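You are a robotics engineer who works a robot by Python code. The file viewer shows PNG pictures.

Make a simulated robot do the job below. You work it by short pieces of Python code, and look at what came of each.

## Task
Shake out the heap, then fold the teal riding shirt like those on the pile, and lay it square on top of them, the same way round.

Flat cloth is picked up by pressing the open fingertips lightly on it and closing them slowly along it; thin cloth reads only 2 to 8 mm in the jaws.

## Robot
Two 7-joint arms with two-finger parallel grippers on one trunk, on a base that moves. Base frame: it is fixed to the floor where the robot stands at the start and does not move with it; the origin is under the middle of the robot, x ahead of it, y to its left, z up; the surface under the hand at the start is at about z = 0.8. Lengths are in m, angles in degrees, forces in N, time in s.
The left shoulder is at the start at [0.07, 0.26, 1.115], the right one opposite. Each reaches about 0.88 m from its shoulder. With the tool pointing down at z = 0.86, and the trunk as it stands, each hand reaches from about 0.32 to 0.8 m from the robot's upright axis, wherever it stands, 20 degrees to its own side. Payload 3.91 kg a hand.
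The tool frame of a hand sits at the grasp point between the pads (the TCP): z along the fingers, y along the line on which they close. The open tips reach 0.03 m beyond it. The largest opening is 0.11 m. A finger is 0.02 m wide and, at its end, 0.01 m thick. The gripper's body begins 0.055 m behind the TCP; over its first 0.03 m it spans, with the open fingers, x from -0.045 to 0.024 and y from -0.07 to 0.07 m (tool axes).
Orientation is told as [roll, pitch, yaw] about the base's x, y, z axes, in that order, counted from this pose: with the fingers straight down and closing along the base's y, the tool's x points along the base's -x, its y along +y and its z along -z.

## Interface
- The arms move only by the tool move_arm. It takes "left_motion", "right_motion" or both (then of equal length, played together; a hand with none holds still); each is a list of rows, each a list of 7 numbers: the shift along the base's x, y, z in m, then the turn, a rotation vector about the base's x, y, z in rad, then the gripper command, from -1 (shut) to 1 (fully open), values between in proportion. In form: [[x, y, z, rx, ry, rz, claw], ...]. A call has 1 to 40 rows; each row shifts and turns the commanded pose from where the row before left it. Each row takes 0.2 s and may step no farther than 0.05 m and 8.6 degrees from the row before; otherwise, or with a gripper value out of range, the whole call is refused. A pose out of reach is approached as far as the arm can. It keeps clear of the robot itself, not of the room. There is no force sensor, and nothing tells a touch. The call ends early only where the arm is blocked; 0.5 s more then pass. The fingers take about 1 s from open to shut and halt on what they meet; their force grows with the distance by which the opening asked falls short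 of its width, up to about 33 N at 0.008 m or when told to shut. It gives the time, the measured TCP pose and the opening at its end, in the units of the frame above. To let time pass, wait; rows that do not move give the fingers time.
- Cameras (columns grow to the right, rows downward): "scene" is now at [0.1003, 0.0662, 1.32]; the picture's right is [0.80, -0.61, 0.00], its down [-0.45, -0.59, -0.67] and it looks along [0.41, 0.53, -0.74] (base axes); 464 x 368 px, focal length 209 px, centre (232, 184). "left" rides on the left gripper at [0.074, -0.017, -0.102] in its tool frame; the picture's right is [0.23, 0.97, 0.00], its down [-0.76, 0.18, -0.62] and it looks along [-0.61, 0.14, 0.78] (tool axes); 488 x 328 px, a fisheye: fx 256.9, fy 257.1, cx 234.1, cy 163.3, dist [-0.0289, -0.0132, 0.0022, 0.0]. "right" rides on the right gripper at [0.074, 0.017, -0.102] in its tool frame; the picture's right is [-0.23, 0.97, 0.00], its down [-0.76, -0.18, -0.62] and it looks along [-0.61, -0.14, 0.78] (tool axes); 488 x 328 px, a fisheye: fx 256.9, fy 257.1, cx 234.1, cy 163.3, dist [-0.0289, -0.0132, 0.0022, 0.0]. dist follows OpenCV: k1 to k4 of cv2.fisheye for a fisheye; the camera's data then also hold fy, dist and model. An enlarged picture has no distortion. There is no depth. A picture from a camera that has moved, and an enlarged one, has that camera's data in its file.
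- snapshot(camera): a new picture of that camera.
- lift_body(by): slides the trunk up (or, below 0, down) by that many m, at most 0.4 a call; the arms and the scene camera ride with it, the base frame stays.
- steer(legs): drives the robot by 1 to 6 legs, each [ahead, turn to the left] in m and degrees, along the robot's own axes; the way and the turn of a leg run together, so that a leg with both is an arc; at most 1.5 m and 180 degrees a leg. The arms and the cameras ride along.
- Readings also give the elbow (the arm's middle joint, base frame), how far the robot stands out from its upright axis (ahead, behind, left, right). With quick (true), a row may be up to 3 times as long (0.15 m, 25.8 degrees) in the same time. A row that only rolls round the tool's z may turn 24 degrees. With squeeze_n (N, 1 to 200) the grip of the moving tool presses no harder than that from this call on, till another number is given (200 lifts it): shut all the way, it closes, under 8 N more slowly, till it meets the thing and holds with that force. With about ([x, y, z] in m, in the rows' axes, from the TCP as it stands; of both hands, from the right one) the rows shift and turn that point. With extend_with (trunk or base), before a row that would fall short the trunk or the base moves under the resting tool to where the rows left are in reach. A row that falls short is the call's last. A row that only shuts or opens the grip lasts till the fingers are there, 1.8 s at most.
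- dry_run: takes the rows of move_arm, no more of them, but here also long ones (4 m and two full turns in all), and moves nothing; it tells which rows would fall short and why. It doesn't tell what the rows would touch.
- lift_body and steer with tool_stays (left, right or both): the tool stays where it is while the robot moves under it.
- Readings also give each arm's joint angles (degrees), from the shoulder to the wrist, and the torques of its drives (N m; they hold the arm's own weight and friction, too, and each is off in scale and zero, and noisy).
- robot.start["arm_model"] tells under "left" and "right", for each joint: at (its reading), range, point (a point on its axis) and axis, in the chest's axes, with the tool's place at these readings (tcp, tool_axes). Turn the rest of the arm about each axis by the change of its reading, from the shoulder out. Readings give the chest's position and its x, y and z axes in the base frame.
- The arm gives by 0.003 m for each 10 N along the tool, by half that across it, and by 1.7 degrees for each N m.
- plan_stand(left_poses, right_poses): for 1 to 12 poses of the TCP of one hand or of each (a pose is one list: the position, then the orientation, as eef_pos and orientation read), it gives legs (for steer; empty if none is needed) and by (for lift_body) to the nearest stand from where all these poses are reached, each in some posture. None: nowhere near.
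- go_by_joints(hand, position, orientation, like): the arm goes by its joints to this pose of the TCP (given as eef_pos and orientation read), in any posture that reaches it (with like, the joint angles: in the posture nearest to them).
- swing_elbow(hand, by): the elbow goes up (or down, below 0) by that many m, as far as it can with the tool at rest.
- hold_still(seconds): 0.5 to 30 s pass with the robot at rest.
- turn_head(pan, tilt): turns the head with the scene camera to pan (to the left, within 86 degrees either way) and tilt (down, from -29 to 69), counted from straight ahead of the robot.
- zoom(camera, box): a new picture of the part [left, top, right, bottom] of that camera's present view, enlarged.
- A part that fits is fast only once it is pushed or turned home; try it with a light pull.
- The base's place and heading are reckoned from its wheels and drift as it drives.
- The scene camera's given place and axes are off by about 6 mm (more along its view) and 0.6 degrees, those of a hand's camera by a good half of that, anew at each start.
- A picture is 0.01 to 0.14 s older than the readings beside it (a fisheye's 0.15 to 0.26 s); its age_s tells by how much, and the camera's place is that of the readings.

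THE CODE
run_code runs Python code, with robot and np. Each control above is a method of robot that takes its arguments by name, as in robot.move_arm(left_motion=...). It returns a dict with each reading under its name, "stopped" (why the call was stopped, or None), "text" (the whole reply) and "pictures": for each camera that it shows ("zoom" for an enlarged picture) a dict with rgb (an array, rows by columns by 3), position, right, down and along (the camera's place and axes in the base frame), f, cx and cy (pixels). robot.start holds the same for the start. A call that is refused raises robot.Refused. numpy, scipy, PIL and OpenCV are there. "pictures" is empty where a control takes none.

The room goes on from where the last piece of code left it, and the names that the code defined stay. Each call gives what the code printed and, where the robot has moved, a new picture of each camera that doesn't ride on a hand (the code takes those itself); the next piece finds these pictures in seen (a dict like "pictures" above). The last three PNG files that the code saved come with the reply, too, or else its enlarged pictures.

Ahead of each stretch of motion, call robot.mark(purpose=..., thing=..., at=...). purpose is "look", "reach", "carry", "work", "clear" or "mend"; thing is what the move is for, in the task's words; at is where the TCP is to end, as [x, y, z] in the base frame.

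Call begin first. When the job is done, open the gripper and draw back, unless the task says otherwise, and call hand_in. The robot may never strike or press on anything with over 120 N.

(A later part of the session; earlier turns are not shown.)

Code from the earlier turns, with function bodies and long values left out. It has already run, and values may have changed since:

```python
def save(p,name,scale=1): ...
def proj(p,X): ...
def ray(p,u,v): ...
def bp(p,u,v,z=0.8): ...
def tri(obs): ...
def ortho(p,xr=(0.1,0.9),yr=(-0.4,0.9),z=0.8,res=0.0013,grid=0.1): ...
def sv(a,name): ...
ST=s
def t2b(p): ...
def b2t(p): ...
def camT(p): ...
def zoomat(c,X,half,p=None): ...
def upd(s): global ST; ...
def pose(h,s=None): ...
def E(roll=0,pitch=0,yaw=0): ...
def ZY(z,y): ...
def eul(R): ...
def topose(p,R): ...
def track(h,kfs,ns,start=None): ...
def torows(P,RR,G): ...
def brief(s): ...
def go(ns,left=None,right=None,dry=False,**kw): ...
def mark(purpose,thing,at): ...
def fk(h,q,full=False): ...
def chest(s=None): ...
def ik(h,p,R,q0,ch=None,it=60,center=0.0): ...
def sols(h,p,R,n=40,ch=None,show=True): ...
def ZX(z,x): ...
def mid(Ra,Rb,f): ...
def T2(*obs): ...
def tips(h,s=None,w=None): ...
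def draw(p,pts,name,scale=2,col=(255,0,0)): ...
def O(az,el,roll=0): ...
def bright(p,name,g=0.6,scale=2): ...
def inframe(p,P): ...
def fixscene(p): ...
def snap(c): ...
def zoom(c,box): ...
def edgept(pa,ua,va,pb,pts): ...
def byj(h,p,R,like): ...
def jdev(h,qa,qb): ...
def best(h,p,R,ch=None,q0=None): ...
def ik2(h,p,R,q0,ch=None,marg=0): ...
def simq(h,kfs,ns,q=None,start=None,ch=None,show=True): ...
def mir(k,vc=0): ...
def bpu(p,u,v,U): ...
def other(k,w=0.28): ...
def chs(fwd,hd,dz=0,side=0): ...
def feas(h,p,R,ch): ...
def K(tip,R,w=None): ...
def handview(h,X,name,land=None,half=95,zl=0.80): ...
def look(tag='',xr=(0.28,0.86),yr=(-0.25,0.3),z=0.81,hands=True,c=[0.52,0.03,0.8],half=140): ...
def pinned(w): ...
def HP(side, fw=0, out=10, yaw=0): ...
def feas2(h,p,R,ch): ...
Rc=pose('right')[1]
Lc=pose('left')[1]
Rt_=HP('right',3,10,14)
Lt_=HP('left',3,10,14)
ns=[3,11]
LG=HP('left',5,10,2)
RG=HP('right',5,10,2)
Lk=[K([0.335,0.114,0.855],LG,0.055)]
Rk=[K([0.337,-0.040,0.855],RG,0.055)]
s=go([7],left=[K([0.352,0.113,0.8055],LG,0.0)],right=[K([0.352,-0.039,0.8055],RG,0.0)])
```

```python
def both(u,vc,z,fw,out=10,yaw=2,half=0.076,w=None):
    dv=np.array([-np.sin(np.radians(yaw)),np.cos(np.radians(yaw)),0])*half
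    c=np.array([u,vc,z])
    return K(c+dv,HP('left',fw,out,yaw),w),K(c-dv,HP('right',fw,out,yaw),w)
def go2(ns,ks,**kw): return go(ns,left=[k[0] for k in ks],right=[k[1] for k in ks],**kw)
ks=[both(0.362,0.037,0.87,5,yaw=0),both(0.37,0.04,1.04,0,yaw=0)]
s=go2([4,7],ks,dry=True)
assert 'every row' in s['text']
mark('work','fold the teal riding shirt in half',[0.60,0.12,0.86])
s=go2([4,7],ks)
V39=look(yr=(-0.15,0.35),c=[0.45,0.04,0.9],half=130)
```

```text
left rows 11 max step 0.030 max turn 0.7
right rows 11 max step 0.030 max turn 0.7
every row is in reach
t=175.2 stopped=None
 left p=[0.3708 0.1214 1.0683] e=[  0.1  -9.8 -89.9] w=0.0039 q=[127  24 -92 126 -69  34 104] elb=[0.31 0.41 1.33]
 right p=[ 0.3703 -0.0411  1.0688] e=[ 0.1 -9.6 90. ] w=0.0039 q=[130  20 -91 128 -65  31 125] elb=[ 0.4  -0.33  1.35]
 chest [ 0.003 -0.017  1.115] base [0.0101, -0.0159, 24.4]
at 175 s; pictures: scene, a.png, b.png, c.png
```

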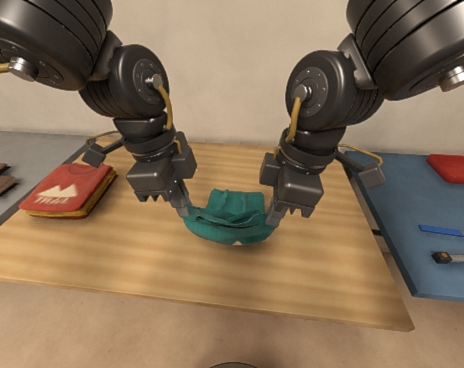

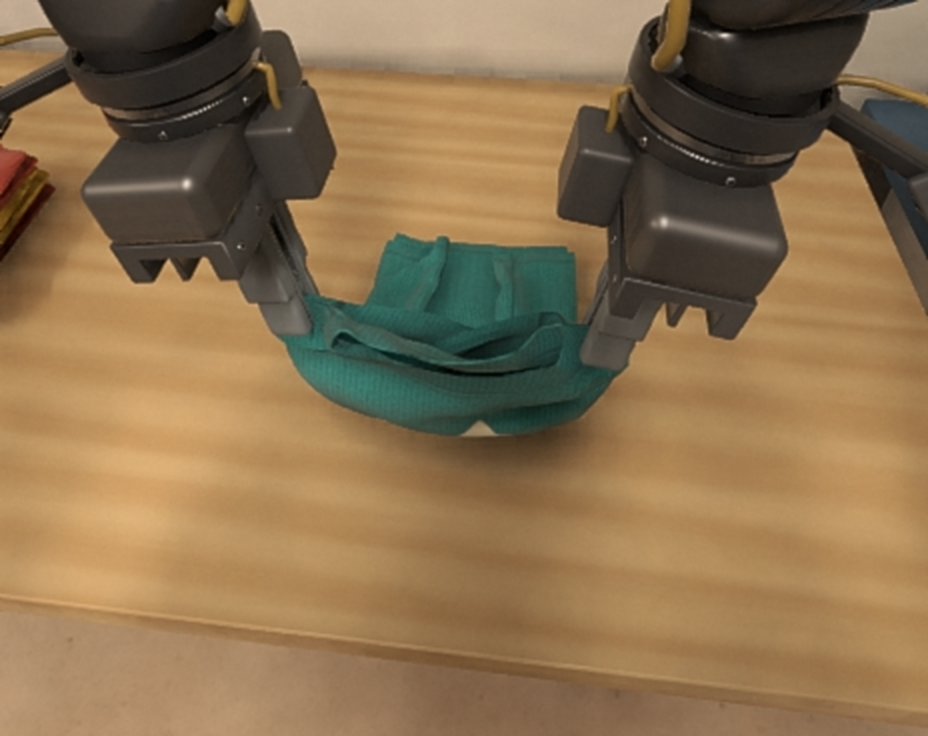

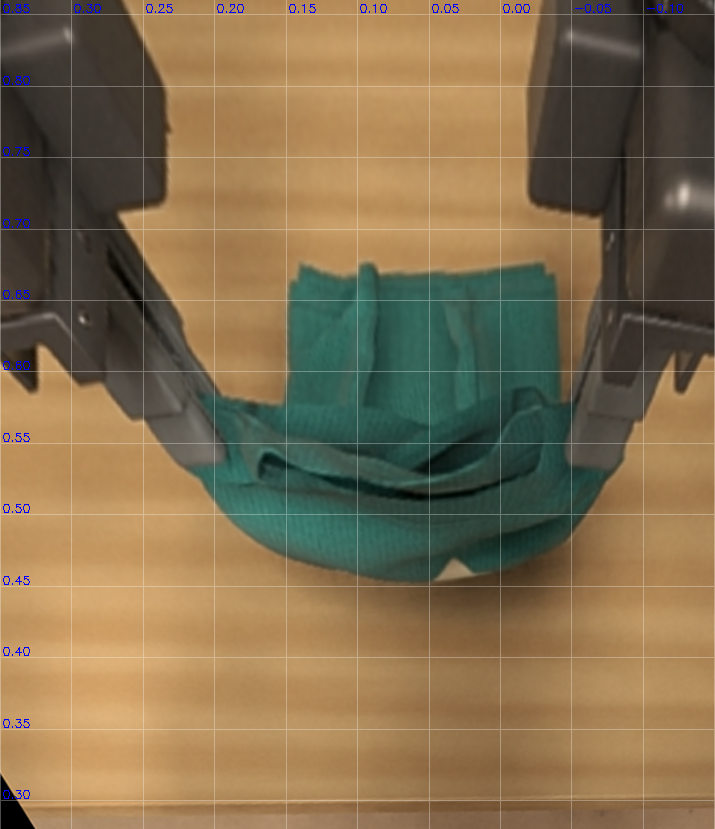

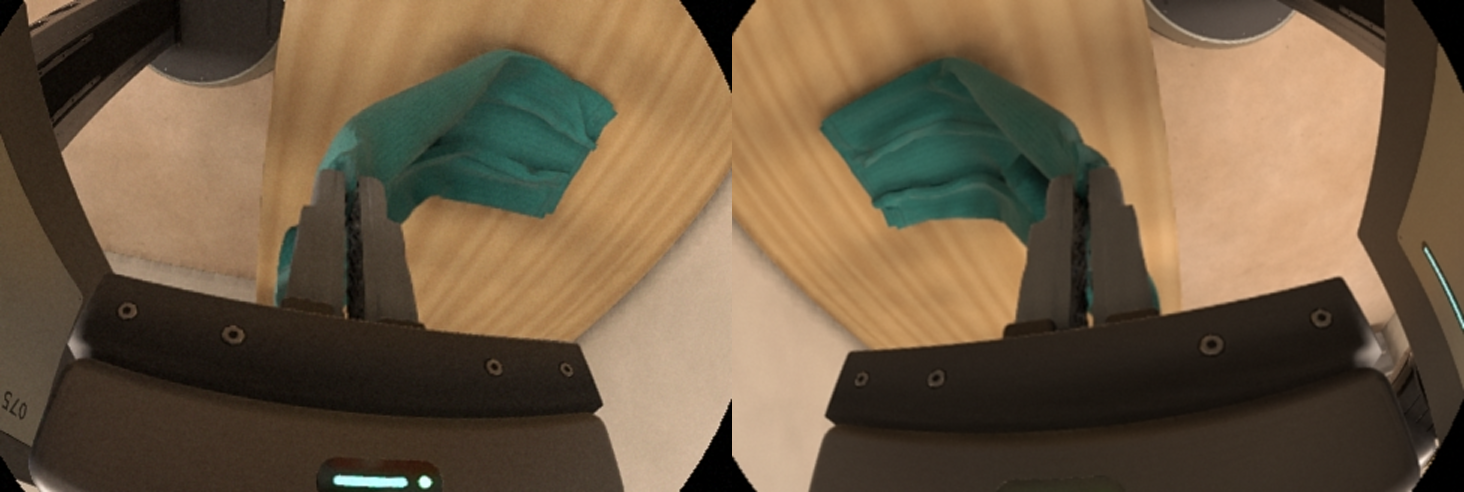

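```python
ZS39=zoomat('scene',[0.38,0.04,1.02],62); bright(ZS39,'a.png',0.8)
bright(zoom('left',[160,20,420,220]),'b.png',0.7); bright(zoom('right',[50,20,310,220]),'c.png',0.7)
```

```text
at 175 s; pictures: a.png, b.png, c.png
```

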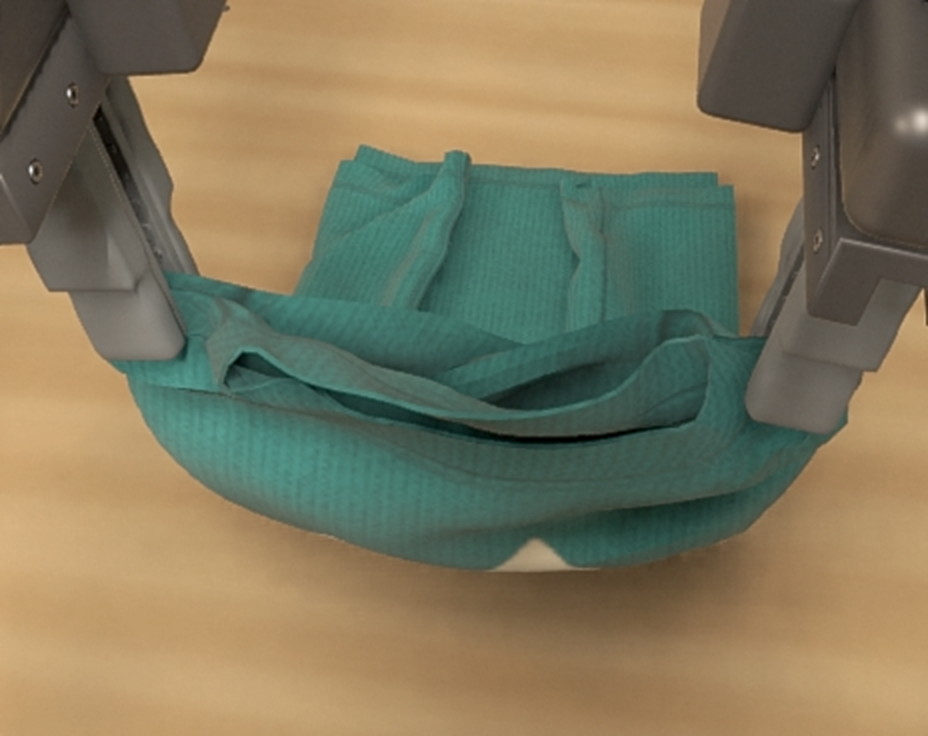

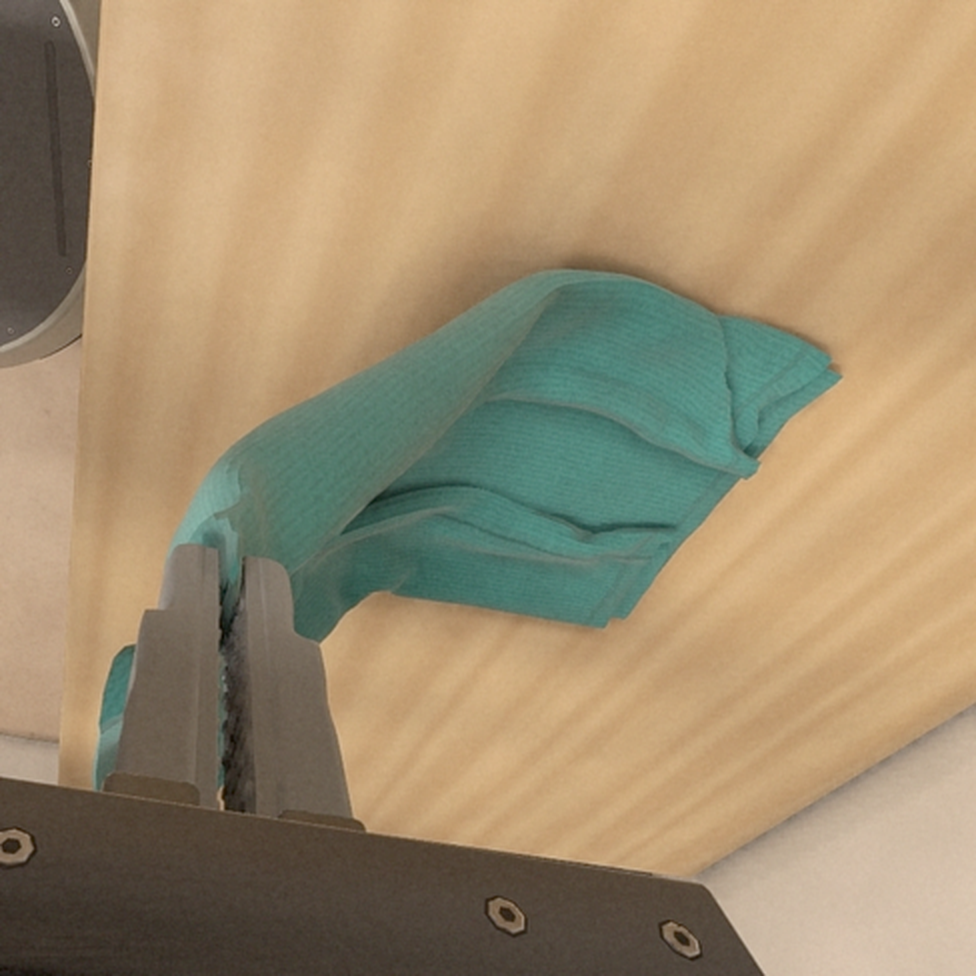

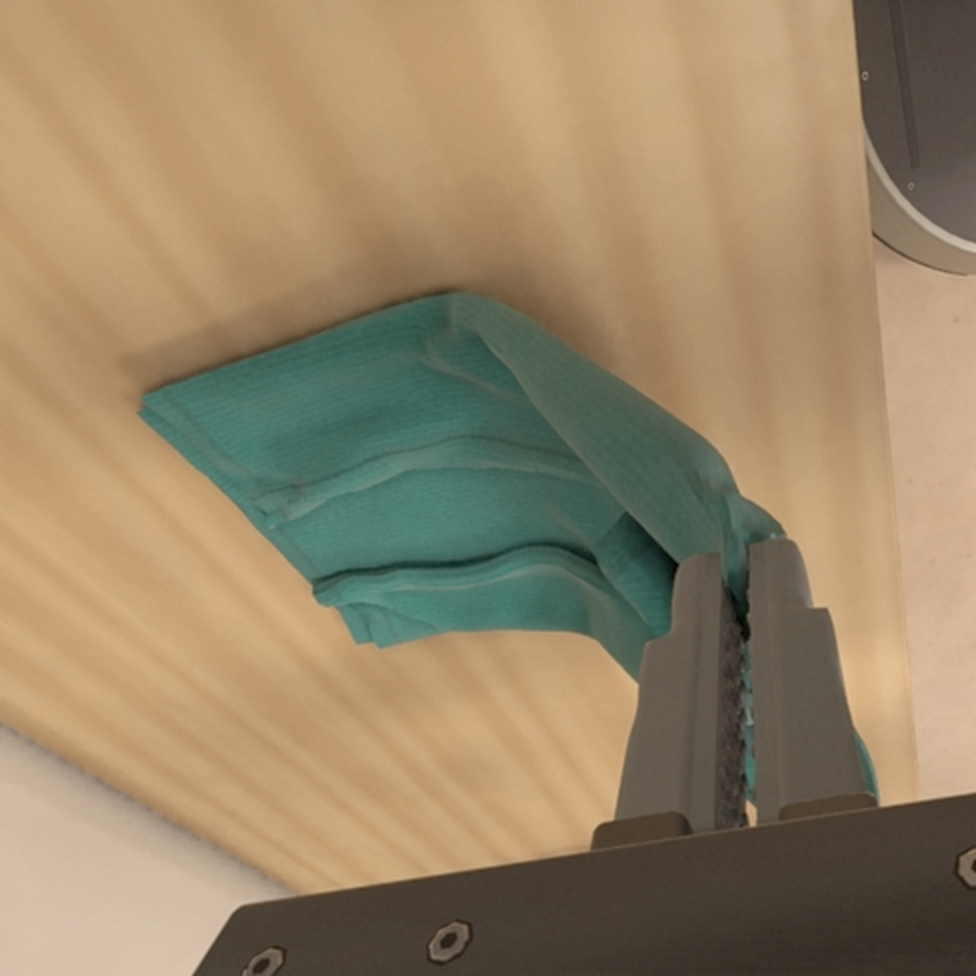

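```python
ks=[both(0.372,0.047,1.08,0,yaw=0),both(0.41,0.05,1.02,-3,yaw=0),both(0.49,0.05,0.975,-8,yaw=0),both(0.565,0.05,0.91,-12,yaw=0),both(0.59,0.05,0.86,-14,yaw=0)]
ns=[3,3,3,3,3]
s=go2(ns,ks,dry=True)
assert 'every row' in s['text']
s=go2(ns,ks)
V40=look(yr=(-0.15,0.35),xr=(0.3,0.75),z=0.82,c=[0.52,0.05,0.82],half=90)
```

```text
left rows 15 max step 0.037 max turn 1.7
right rows 15 max step 0.037 max turn 1.7
every row is in reach
t=179.0 stopped=None
 left p=[0.5971 0.1314 0.889 ] e=[-14.1 -10.1 -87.8] w=0.0039 q=[ 105   -3 -128   52  -68   52   50] elb=[0.41 0.25 1.19]
 right p=[ 0.5977 -0.0311  0.8887] e=[14.  -9.6 87.6] w=0.0039 q=[ 106    6 -121   68  -62   42   74] elb=[ 0.47 -0.24  1.2 ]
 chest [ 0.002 -0.017  1.115] base [0.0101, -0.0159, 24.4]
at 179 s; pictures: scene, a.png, b.png, c.png
```

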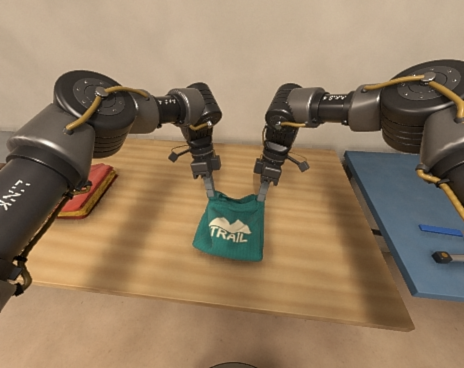

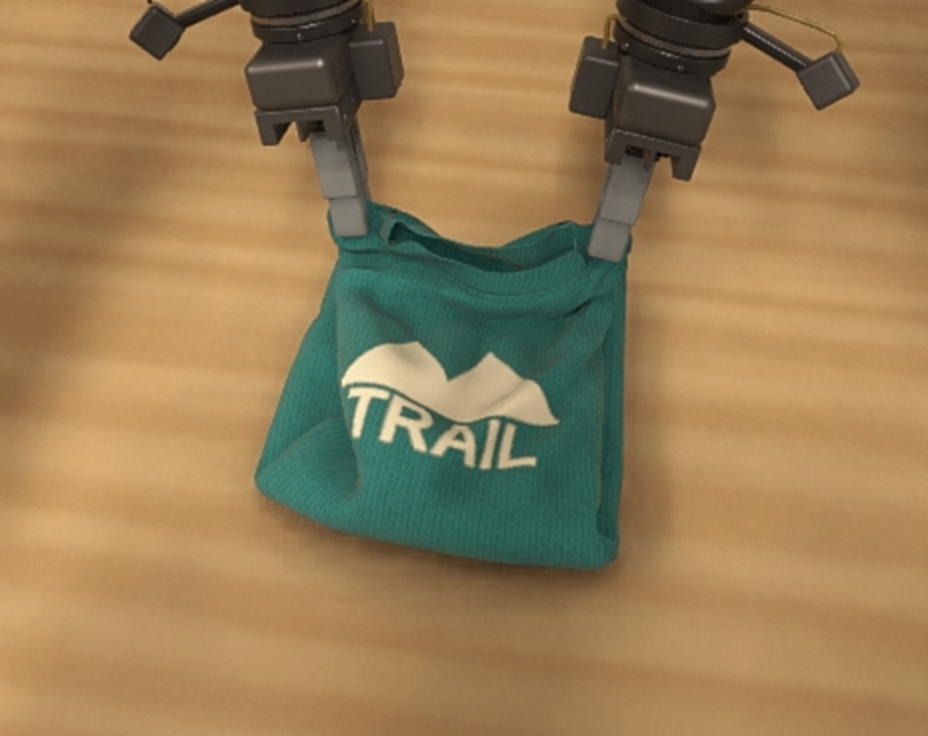

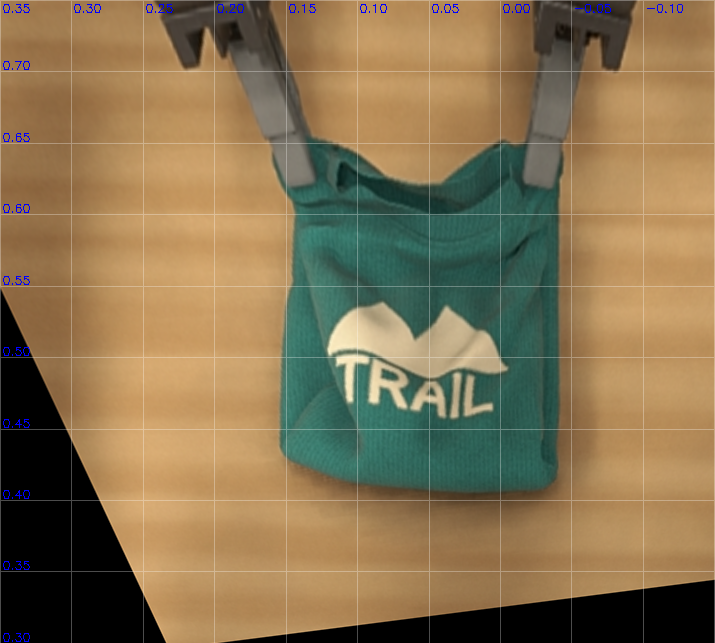

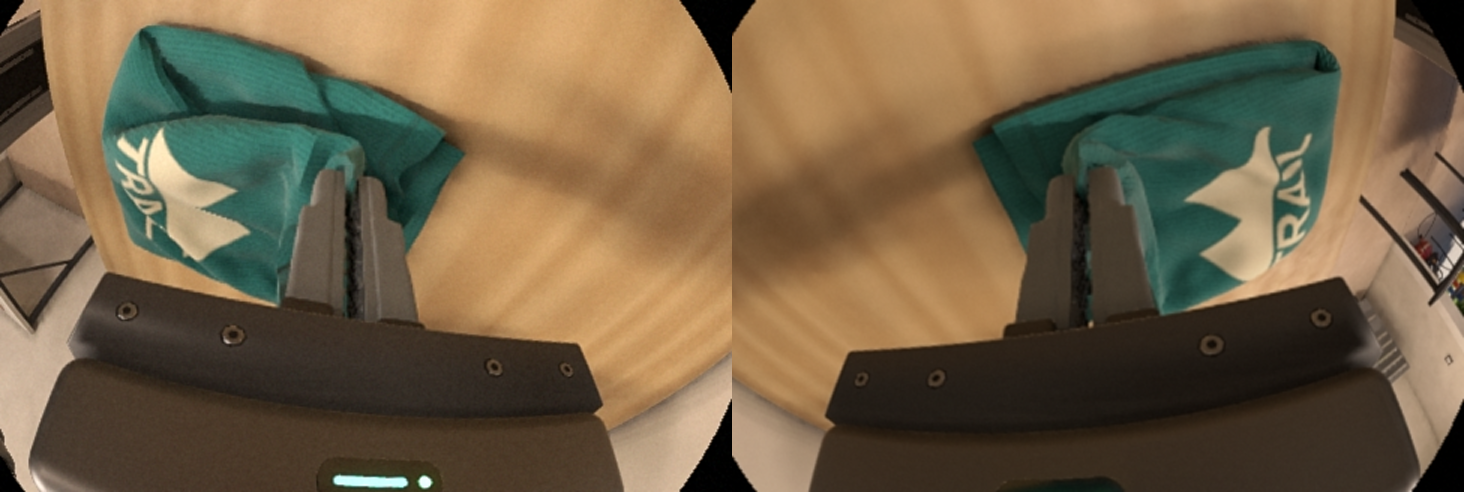

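```python
Z,Lp,Rp=V40
print('hem L back',bp(Lp,463/1.5,153/1.5,0.806).round(3),'front',bp(Lp,446/1.5,133/1.5,0.806).round(3))
print('hem R back',bp(Rp,(975-732)/1.5,143/1.5,0.806).round(3),'front',bp(Rp,(993-732)/1.5,124/1.5,0.806).round(3))
print('fold L',tri([(Lp,147/1.5,25/1.5),(Z,256/2,483/2)]))
print('fold R',tri([(Rp,(1328-732)/1.5,45/1.5),(Z,612/2,562/2)]))
print('print L',tri([(Lp,160/1.5,130/1.5),(Z,341/2,386/2)]))
print('print R',tri([(Rp,(1270-732)/1.5,128/1.5),(Z,558/2,425/2)]))
bright(zoom('left',[50,0,330,220]),'a.png',0.75); bright(zoom('right',[140,0,420,220]),'b.png',0.75)
```

```text
hem L back [0.633 0.13  0.806] front [0.621 0.137 0.806]
hem R back [ 0.63  -0.033  0.806] front [ 0.618 -0.04   0.806]
fold L (array([0.44109942, 0.15483294, 0.80750162]), [array([-0.3, -0.7]), array([ 0.7, -0.2])])
fold R (array([ 0.41378341, -0.03853874,  0.81662585]), [array([-0.2,  1. ]), array([0.9, 0.5])])
print L (array([0.4830177 , 0.11299952, 0.84609272]), [array([-0.5, -1.2]), array([ 0.9, -0.4])])
print R (array([ 0.47912955, -0.00489648,  0.83604452]), [array([ 0.1, -0.7]), array([-0.4, -0.3])])
at 179 s; pictures: a.png, b.png
```

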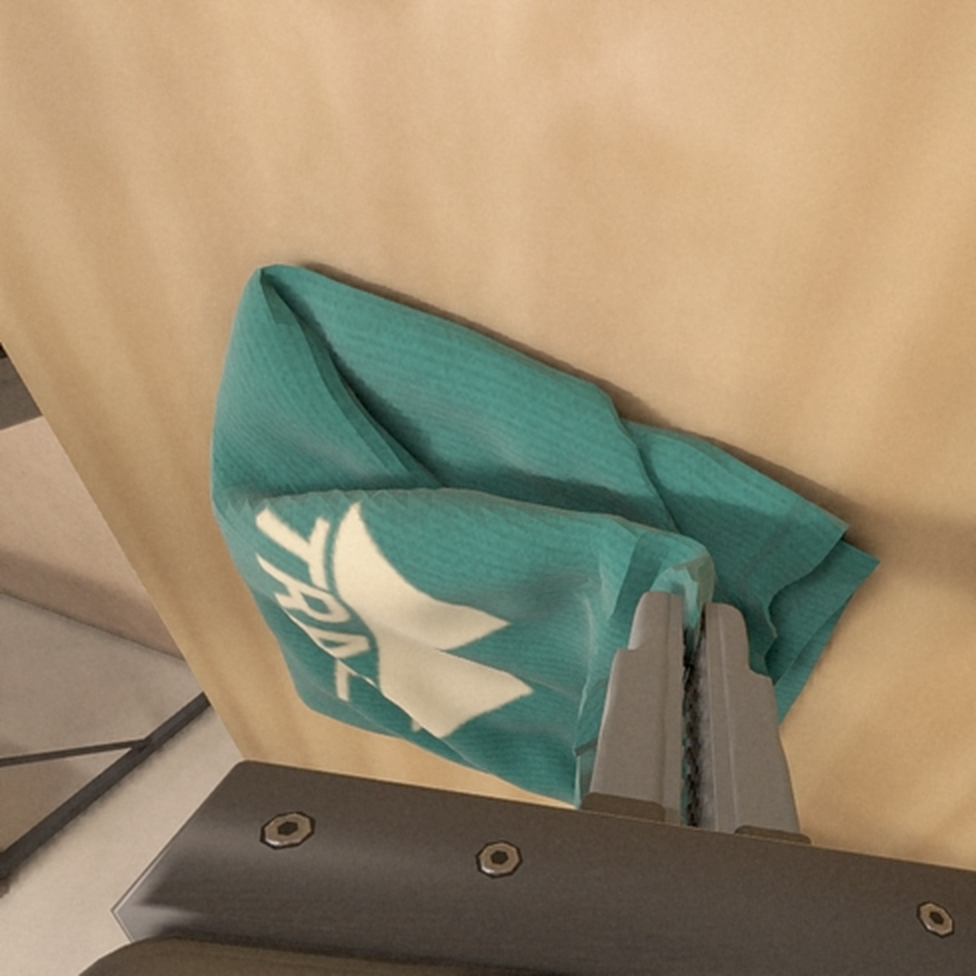

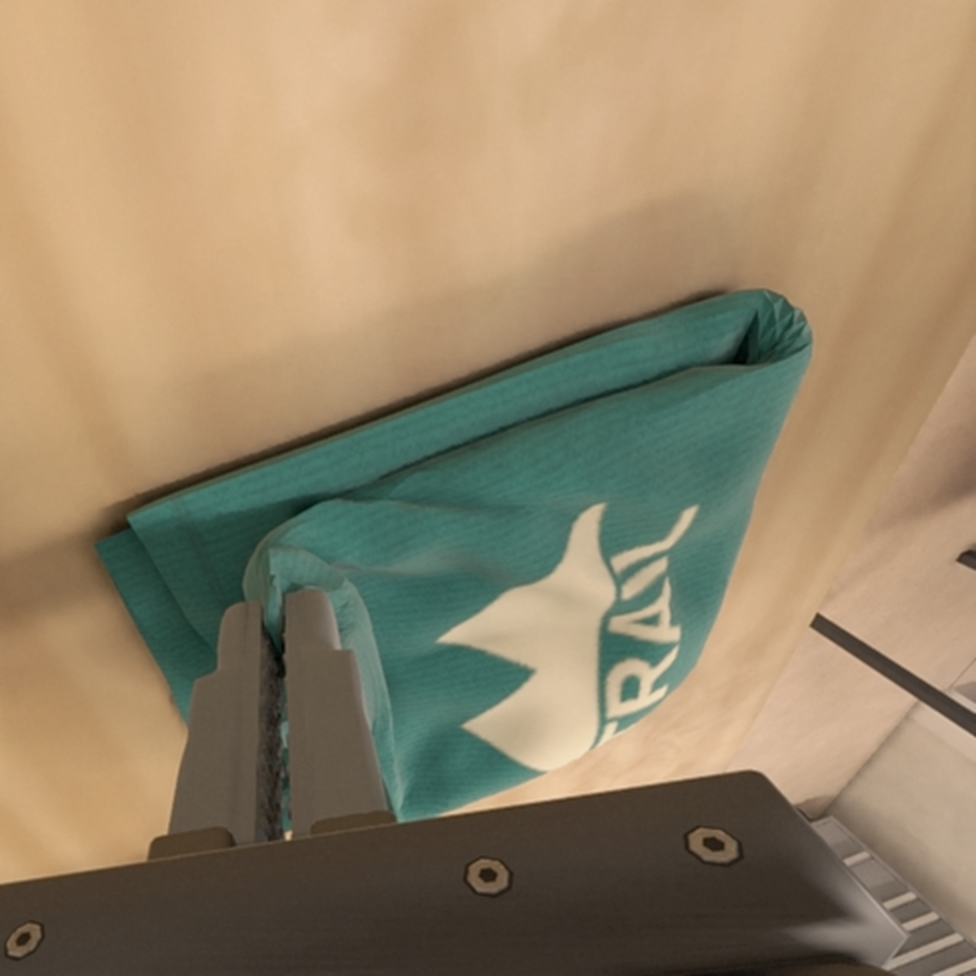

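```python
brief(ST)
ks=[both(0.602,0.051,0.842,-15,yaw=0,half=0.078),both(0.607,0.051,0.824,-15,yaw=0,half=0.078)]
ns=[2,2]
s=go2(ns,ks,dry=True)
assert 'every row' in s['text']
mark('work','fold the teal riding shirt in half',ks[-1][0][0])
s=go2(ns,ks)
V41=look(yr=(-0.15,0.35),xr=(0.3,0.75),z=0.82,c=[0.52,0.05,0.82],half=90)
```

```text
t=179.0 stopped=None
 left p=[0.5971 0.1314 0.889 ] e=[-14.1 -10.1 -87.8] w=0.0039 q=[ 105   -3 -128   52  -68   52   50] elb=[0.41 0.25 1.19]
 right p=[ 0.5977 -0.0311  0.8887] e=[14.  -9.6 87.6] w=0.0039 q=[ 106    6 -121   68  -62   42   74] elb=[ 0.47 -0.24  1.2 ]
 chest [ 0.002 -0.017  1.115] base [0.0101, -0.0159, 24.4]
left rows 4 max step 0.013 max turn 0.6
right rows 4 max step 0.012 max turn 0.6
every row is in reach
t=180.2 stopped=None
 left p=[0.615  0.1336 0.8526] e=[-15.3  -9.4 -87.5] w=0.0039 q=[ 100   -9 -140   40  -63   62   48] elb=[0.42 0.21 1.15]
 right p=[ 0.6145 -0.0321  0.8523] e=[ 15.5 -10.   87.4] w=0.0039 q=[ 102    3 -125   59  -61   46   69] elb=[ 0.47 -0.22  1.17]
 chest [ 0.003 -0.017  1.115] base [0.0101, -0.0159, 24.4]
at 180 s; pictures: scene, a.png, b.png, c.png
```

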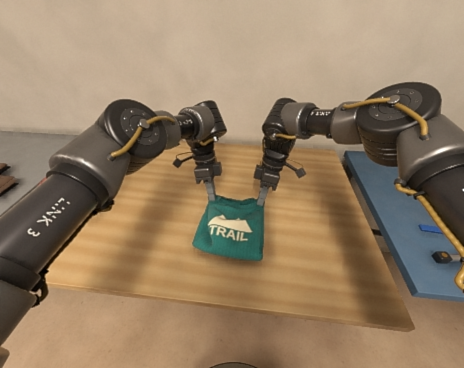

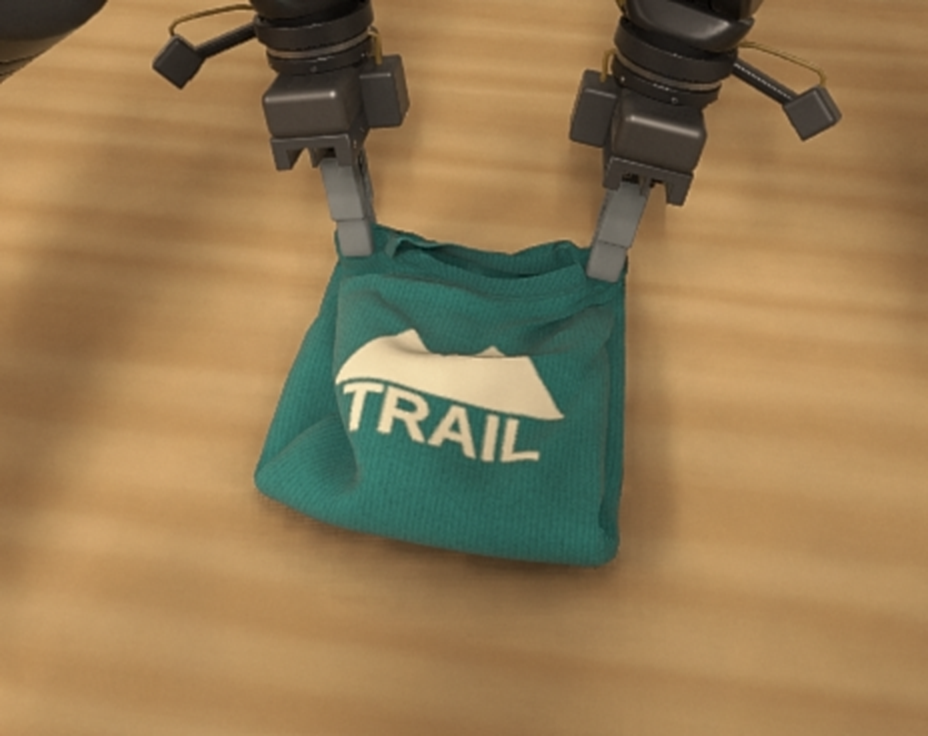

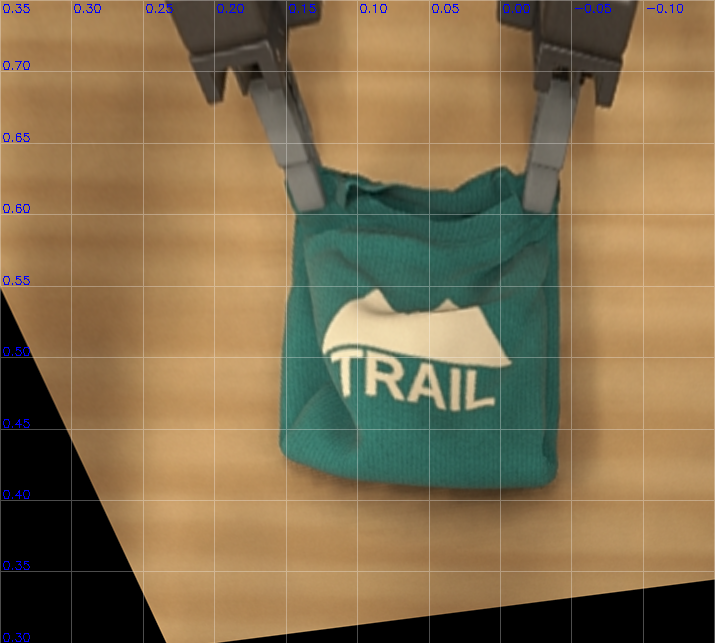

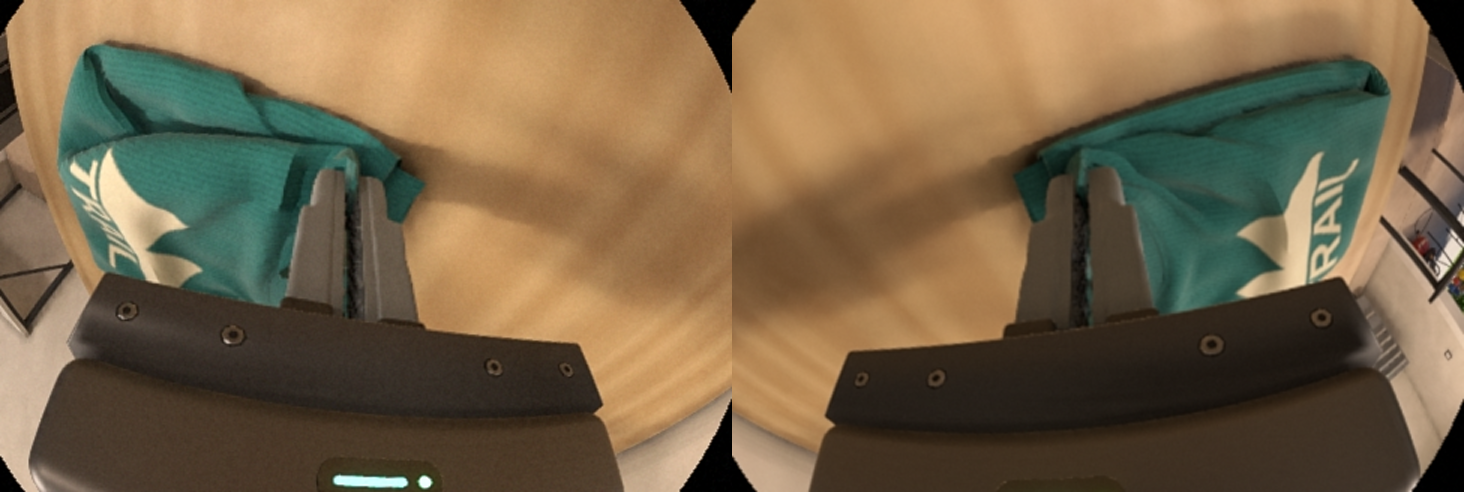

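```python
ZL41=zoom('left',[25,10,295,220]); bright(ZL41,'a.png',0.7)
ZR41=zoom('right',[175,10,450,220]); bright(ZR41,'b.png',0.7)
ZS41=zoomat('scene',[0.51,0.055,0.83],48); bright(ZS41,'c.png',0.8)
```

```text
at 180 s; pictures: a.png, b.png, c.png
```

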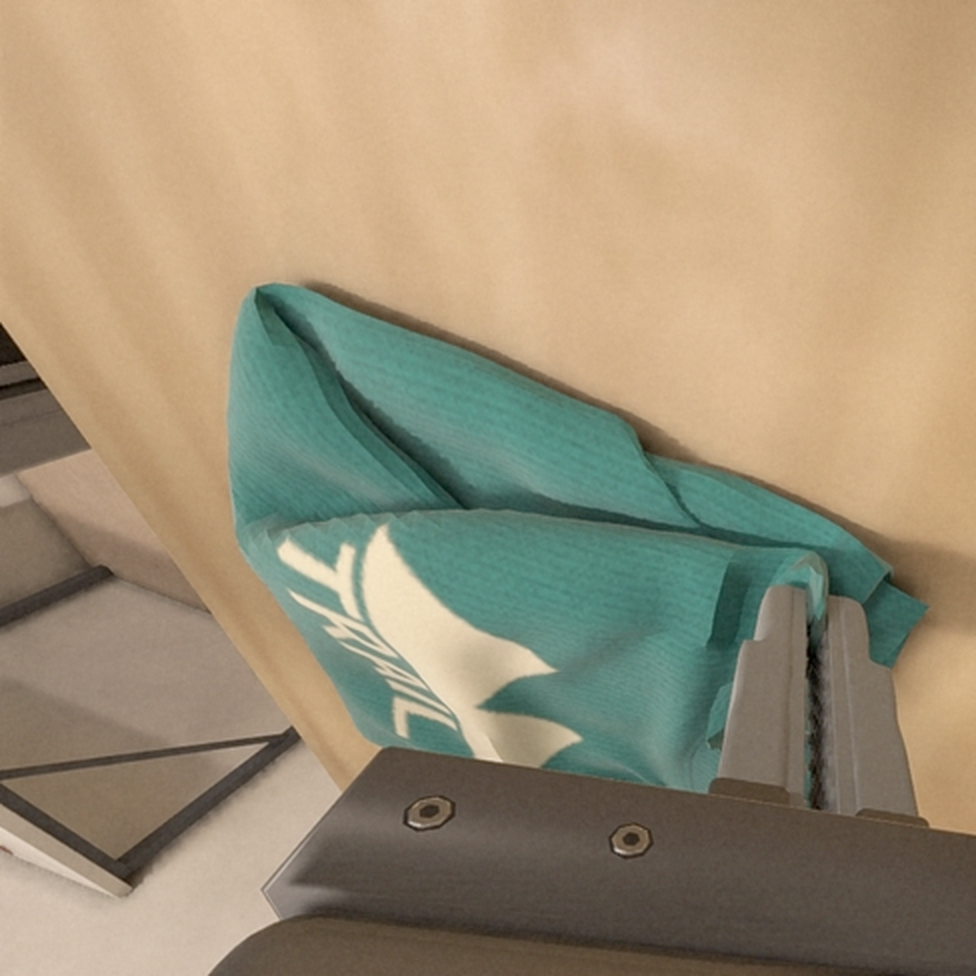

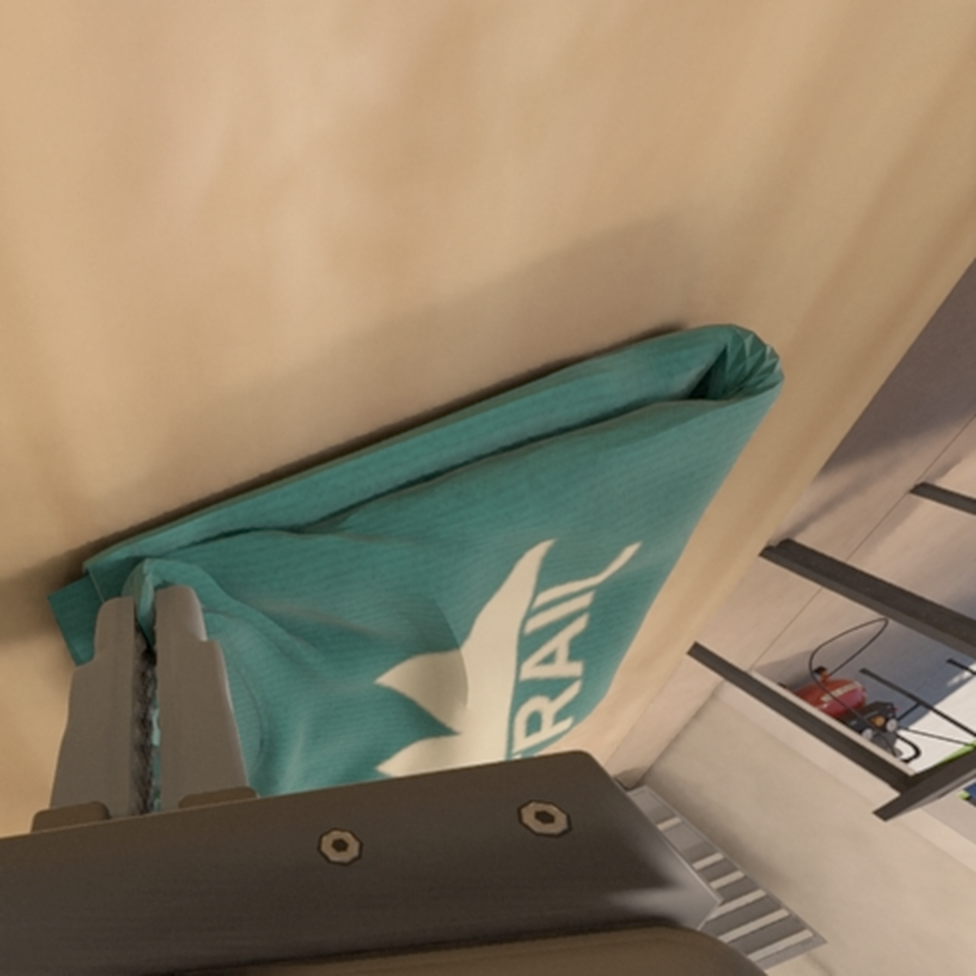

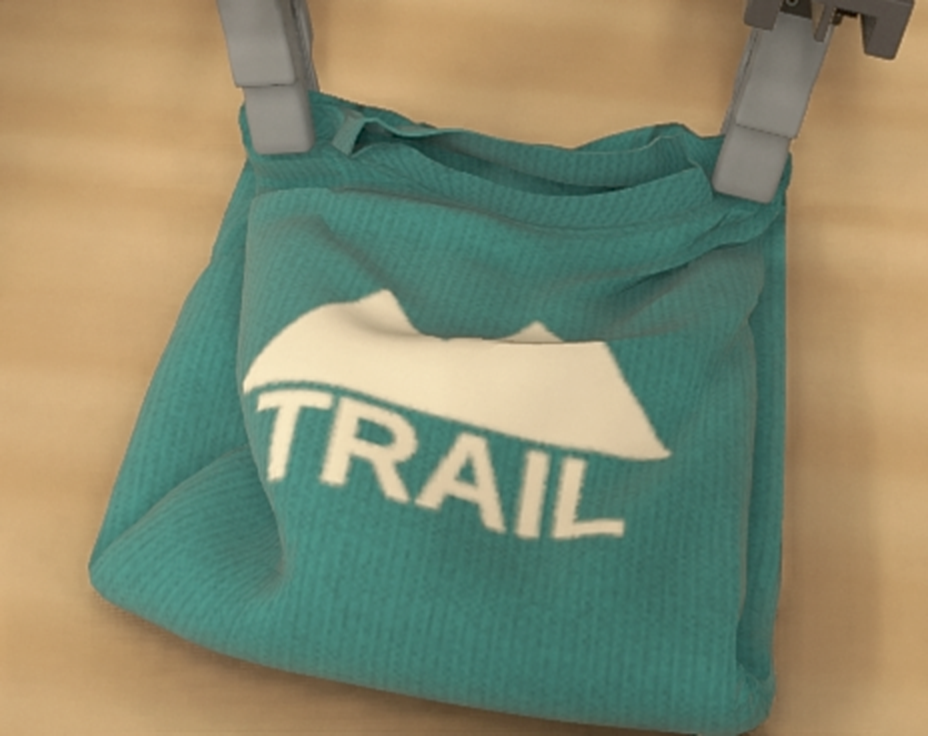

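```python
H=0.080
ks=[both(0.59,0.053,0.91,-10,yaw=0,half=H),both(0.52,0.055,1.0,-5,yaw=0,half=H),both(0.43,0.055,1.035,0,yaw=0,half=H),both(0.365,0.055,0.985,3,yaw=0,half=H)]
ns=[3,4,3,4]
s=go2(ns,ks,dry=True)
assert 'every row' in s['text']
mark('mend','half fold of the teal riding shirt',ks[-1][0][0])
s=go2(ns,ks)
V42=look(yr=(-0.15,0.35),xr=(0.3,0.75),z=0.81,c=[0.45,0.05,0.88],half=110)
```

```text
left rows 14 max step 0.037 max turn 1.7
right rows 14 max step 0.037 max turn 1.8
every row is in reach
t=184.0 stopped=None
 left p=[0.3633 0.1411 1.0141] e=[  2.6 -10.2 -90.1] w=0.0039 q=[124  27 -96 134 -65  23 107] elb=[0.32 0.43 1.31]
 right p=[ 0.3636 -0.0306  1.0152] e=[ -2.9 -10.   90.2] w=0.0039 q=[125  16 -93 134 -64  20 131] elb=[ 0.42 -0.3   1.32]
 chest [ 0.003 -0.017  1.114] base [0.0101, -0.0159, 24.4]
at 185 s; pictures: scene, a.png, b.png, c.png
```

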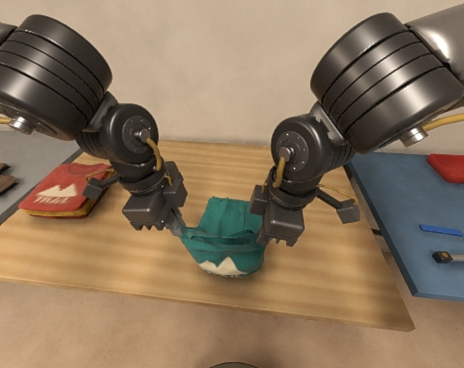

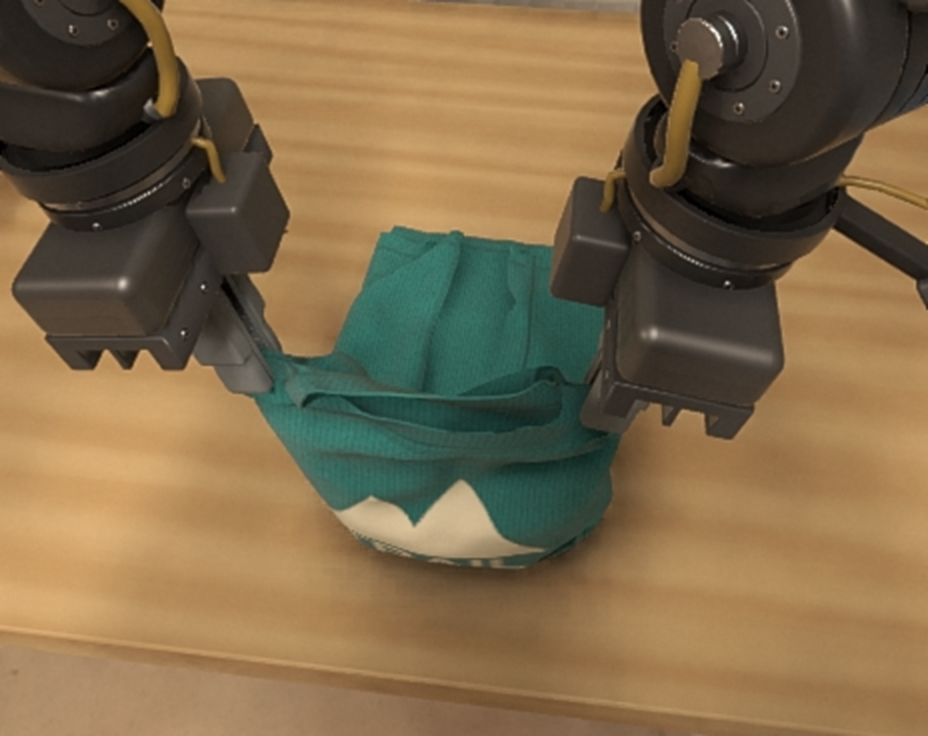

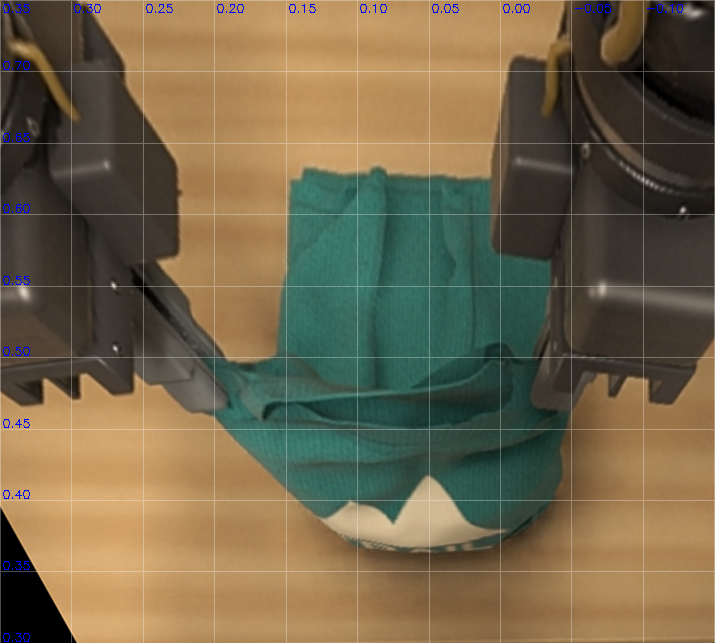

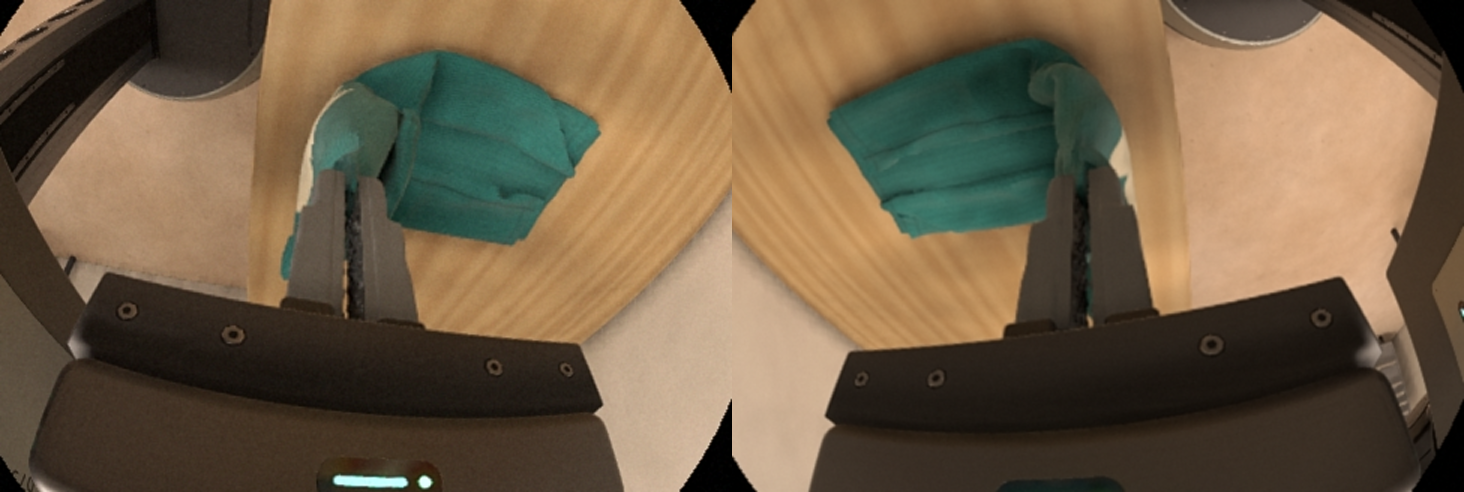

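```python
print(brief(ST))
```

```text
t=184.0 stopped=None
 left p=[0.3633 0.1411 1.0141] e=[  2.6 -10.2 -90.1] w=0.0039 q=[124  27 -96 134 -65  23 107] elb=[0.32 0.43 1.31]
 right p=[ 0.3636 -0.0306  1.0152] e=[ -2.9 -10.   90.2] w=0.0039 q=[125  16 -93 134 -64  20 131] elb=[ 0.42 -0.3   1.32]
 chest [ 0.003 -0.017  1.114] base [0.0101, -0.0159, 24.4]
None
at 185 s; pictures: none, as the robot has not moved
```

```python
Z,Lp,Rp=look(c=[0.47,0.05,0.85],half=150)
```

```text
at 186 s; pictures: a.png, b.png, c.png
```

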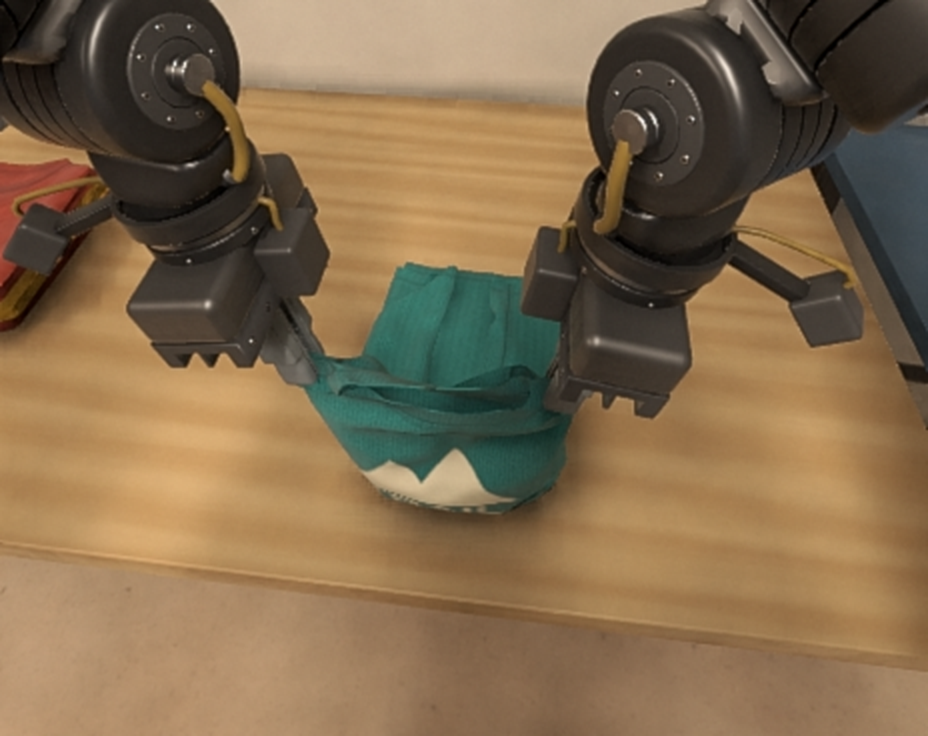

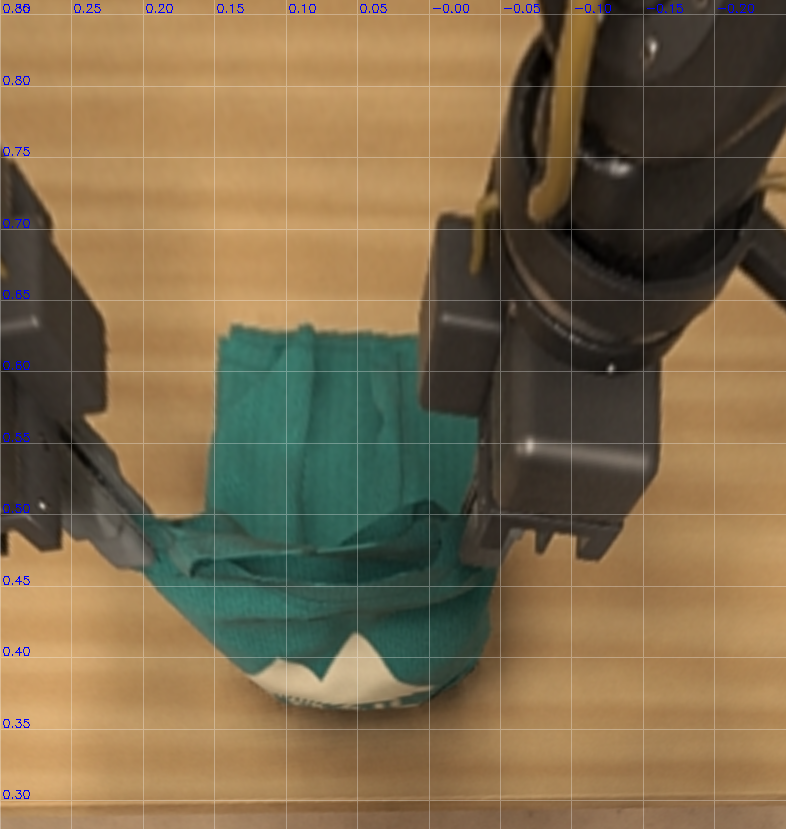

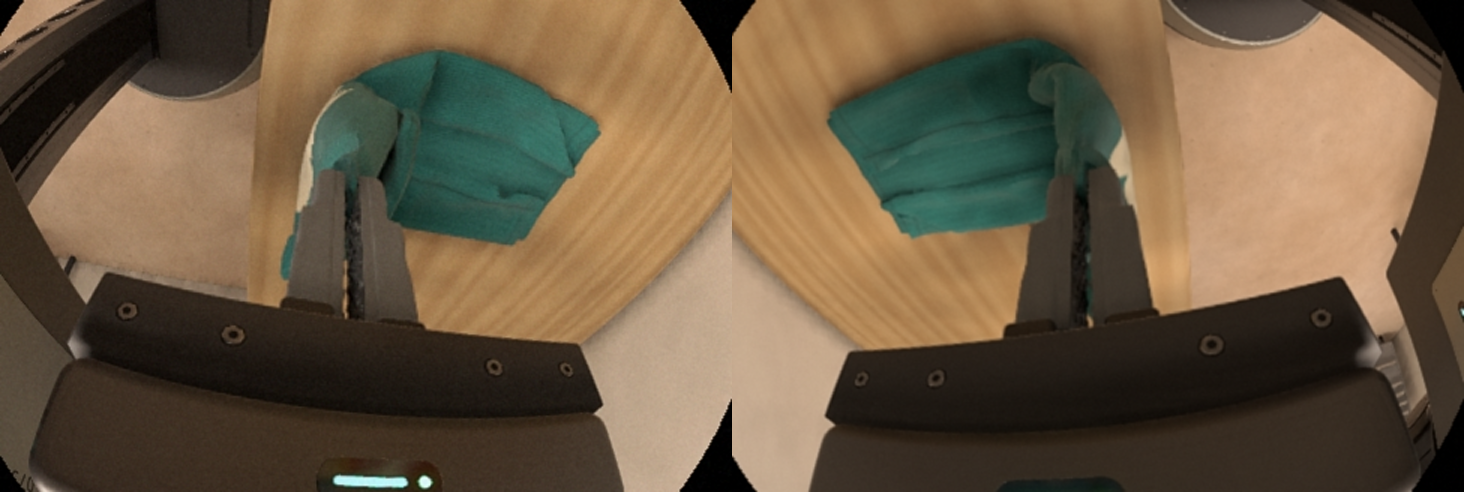

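```python
zl=zoom('left',[170,0,420,200]); zr=zoom('right',[50,0,300,200])
bright(zl,'a.png',0.7); bright(zr,'b.png',0.7)
print(zl['rgb'].shape)
```

```text
(488, 488, 3)
at 186 s; pictures: a.png, b.png
```

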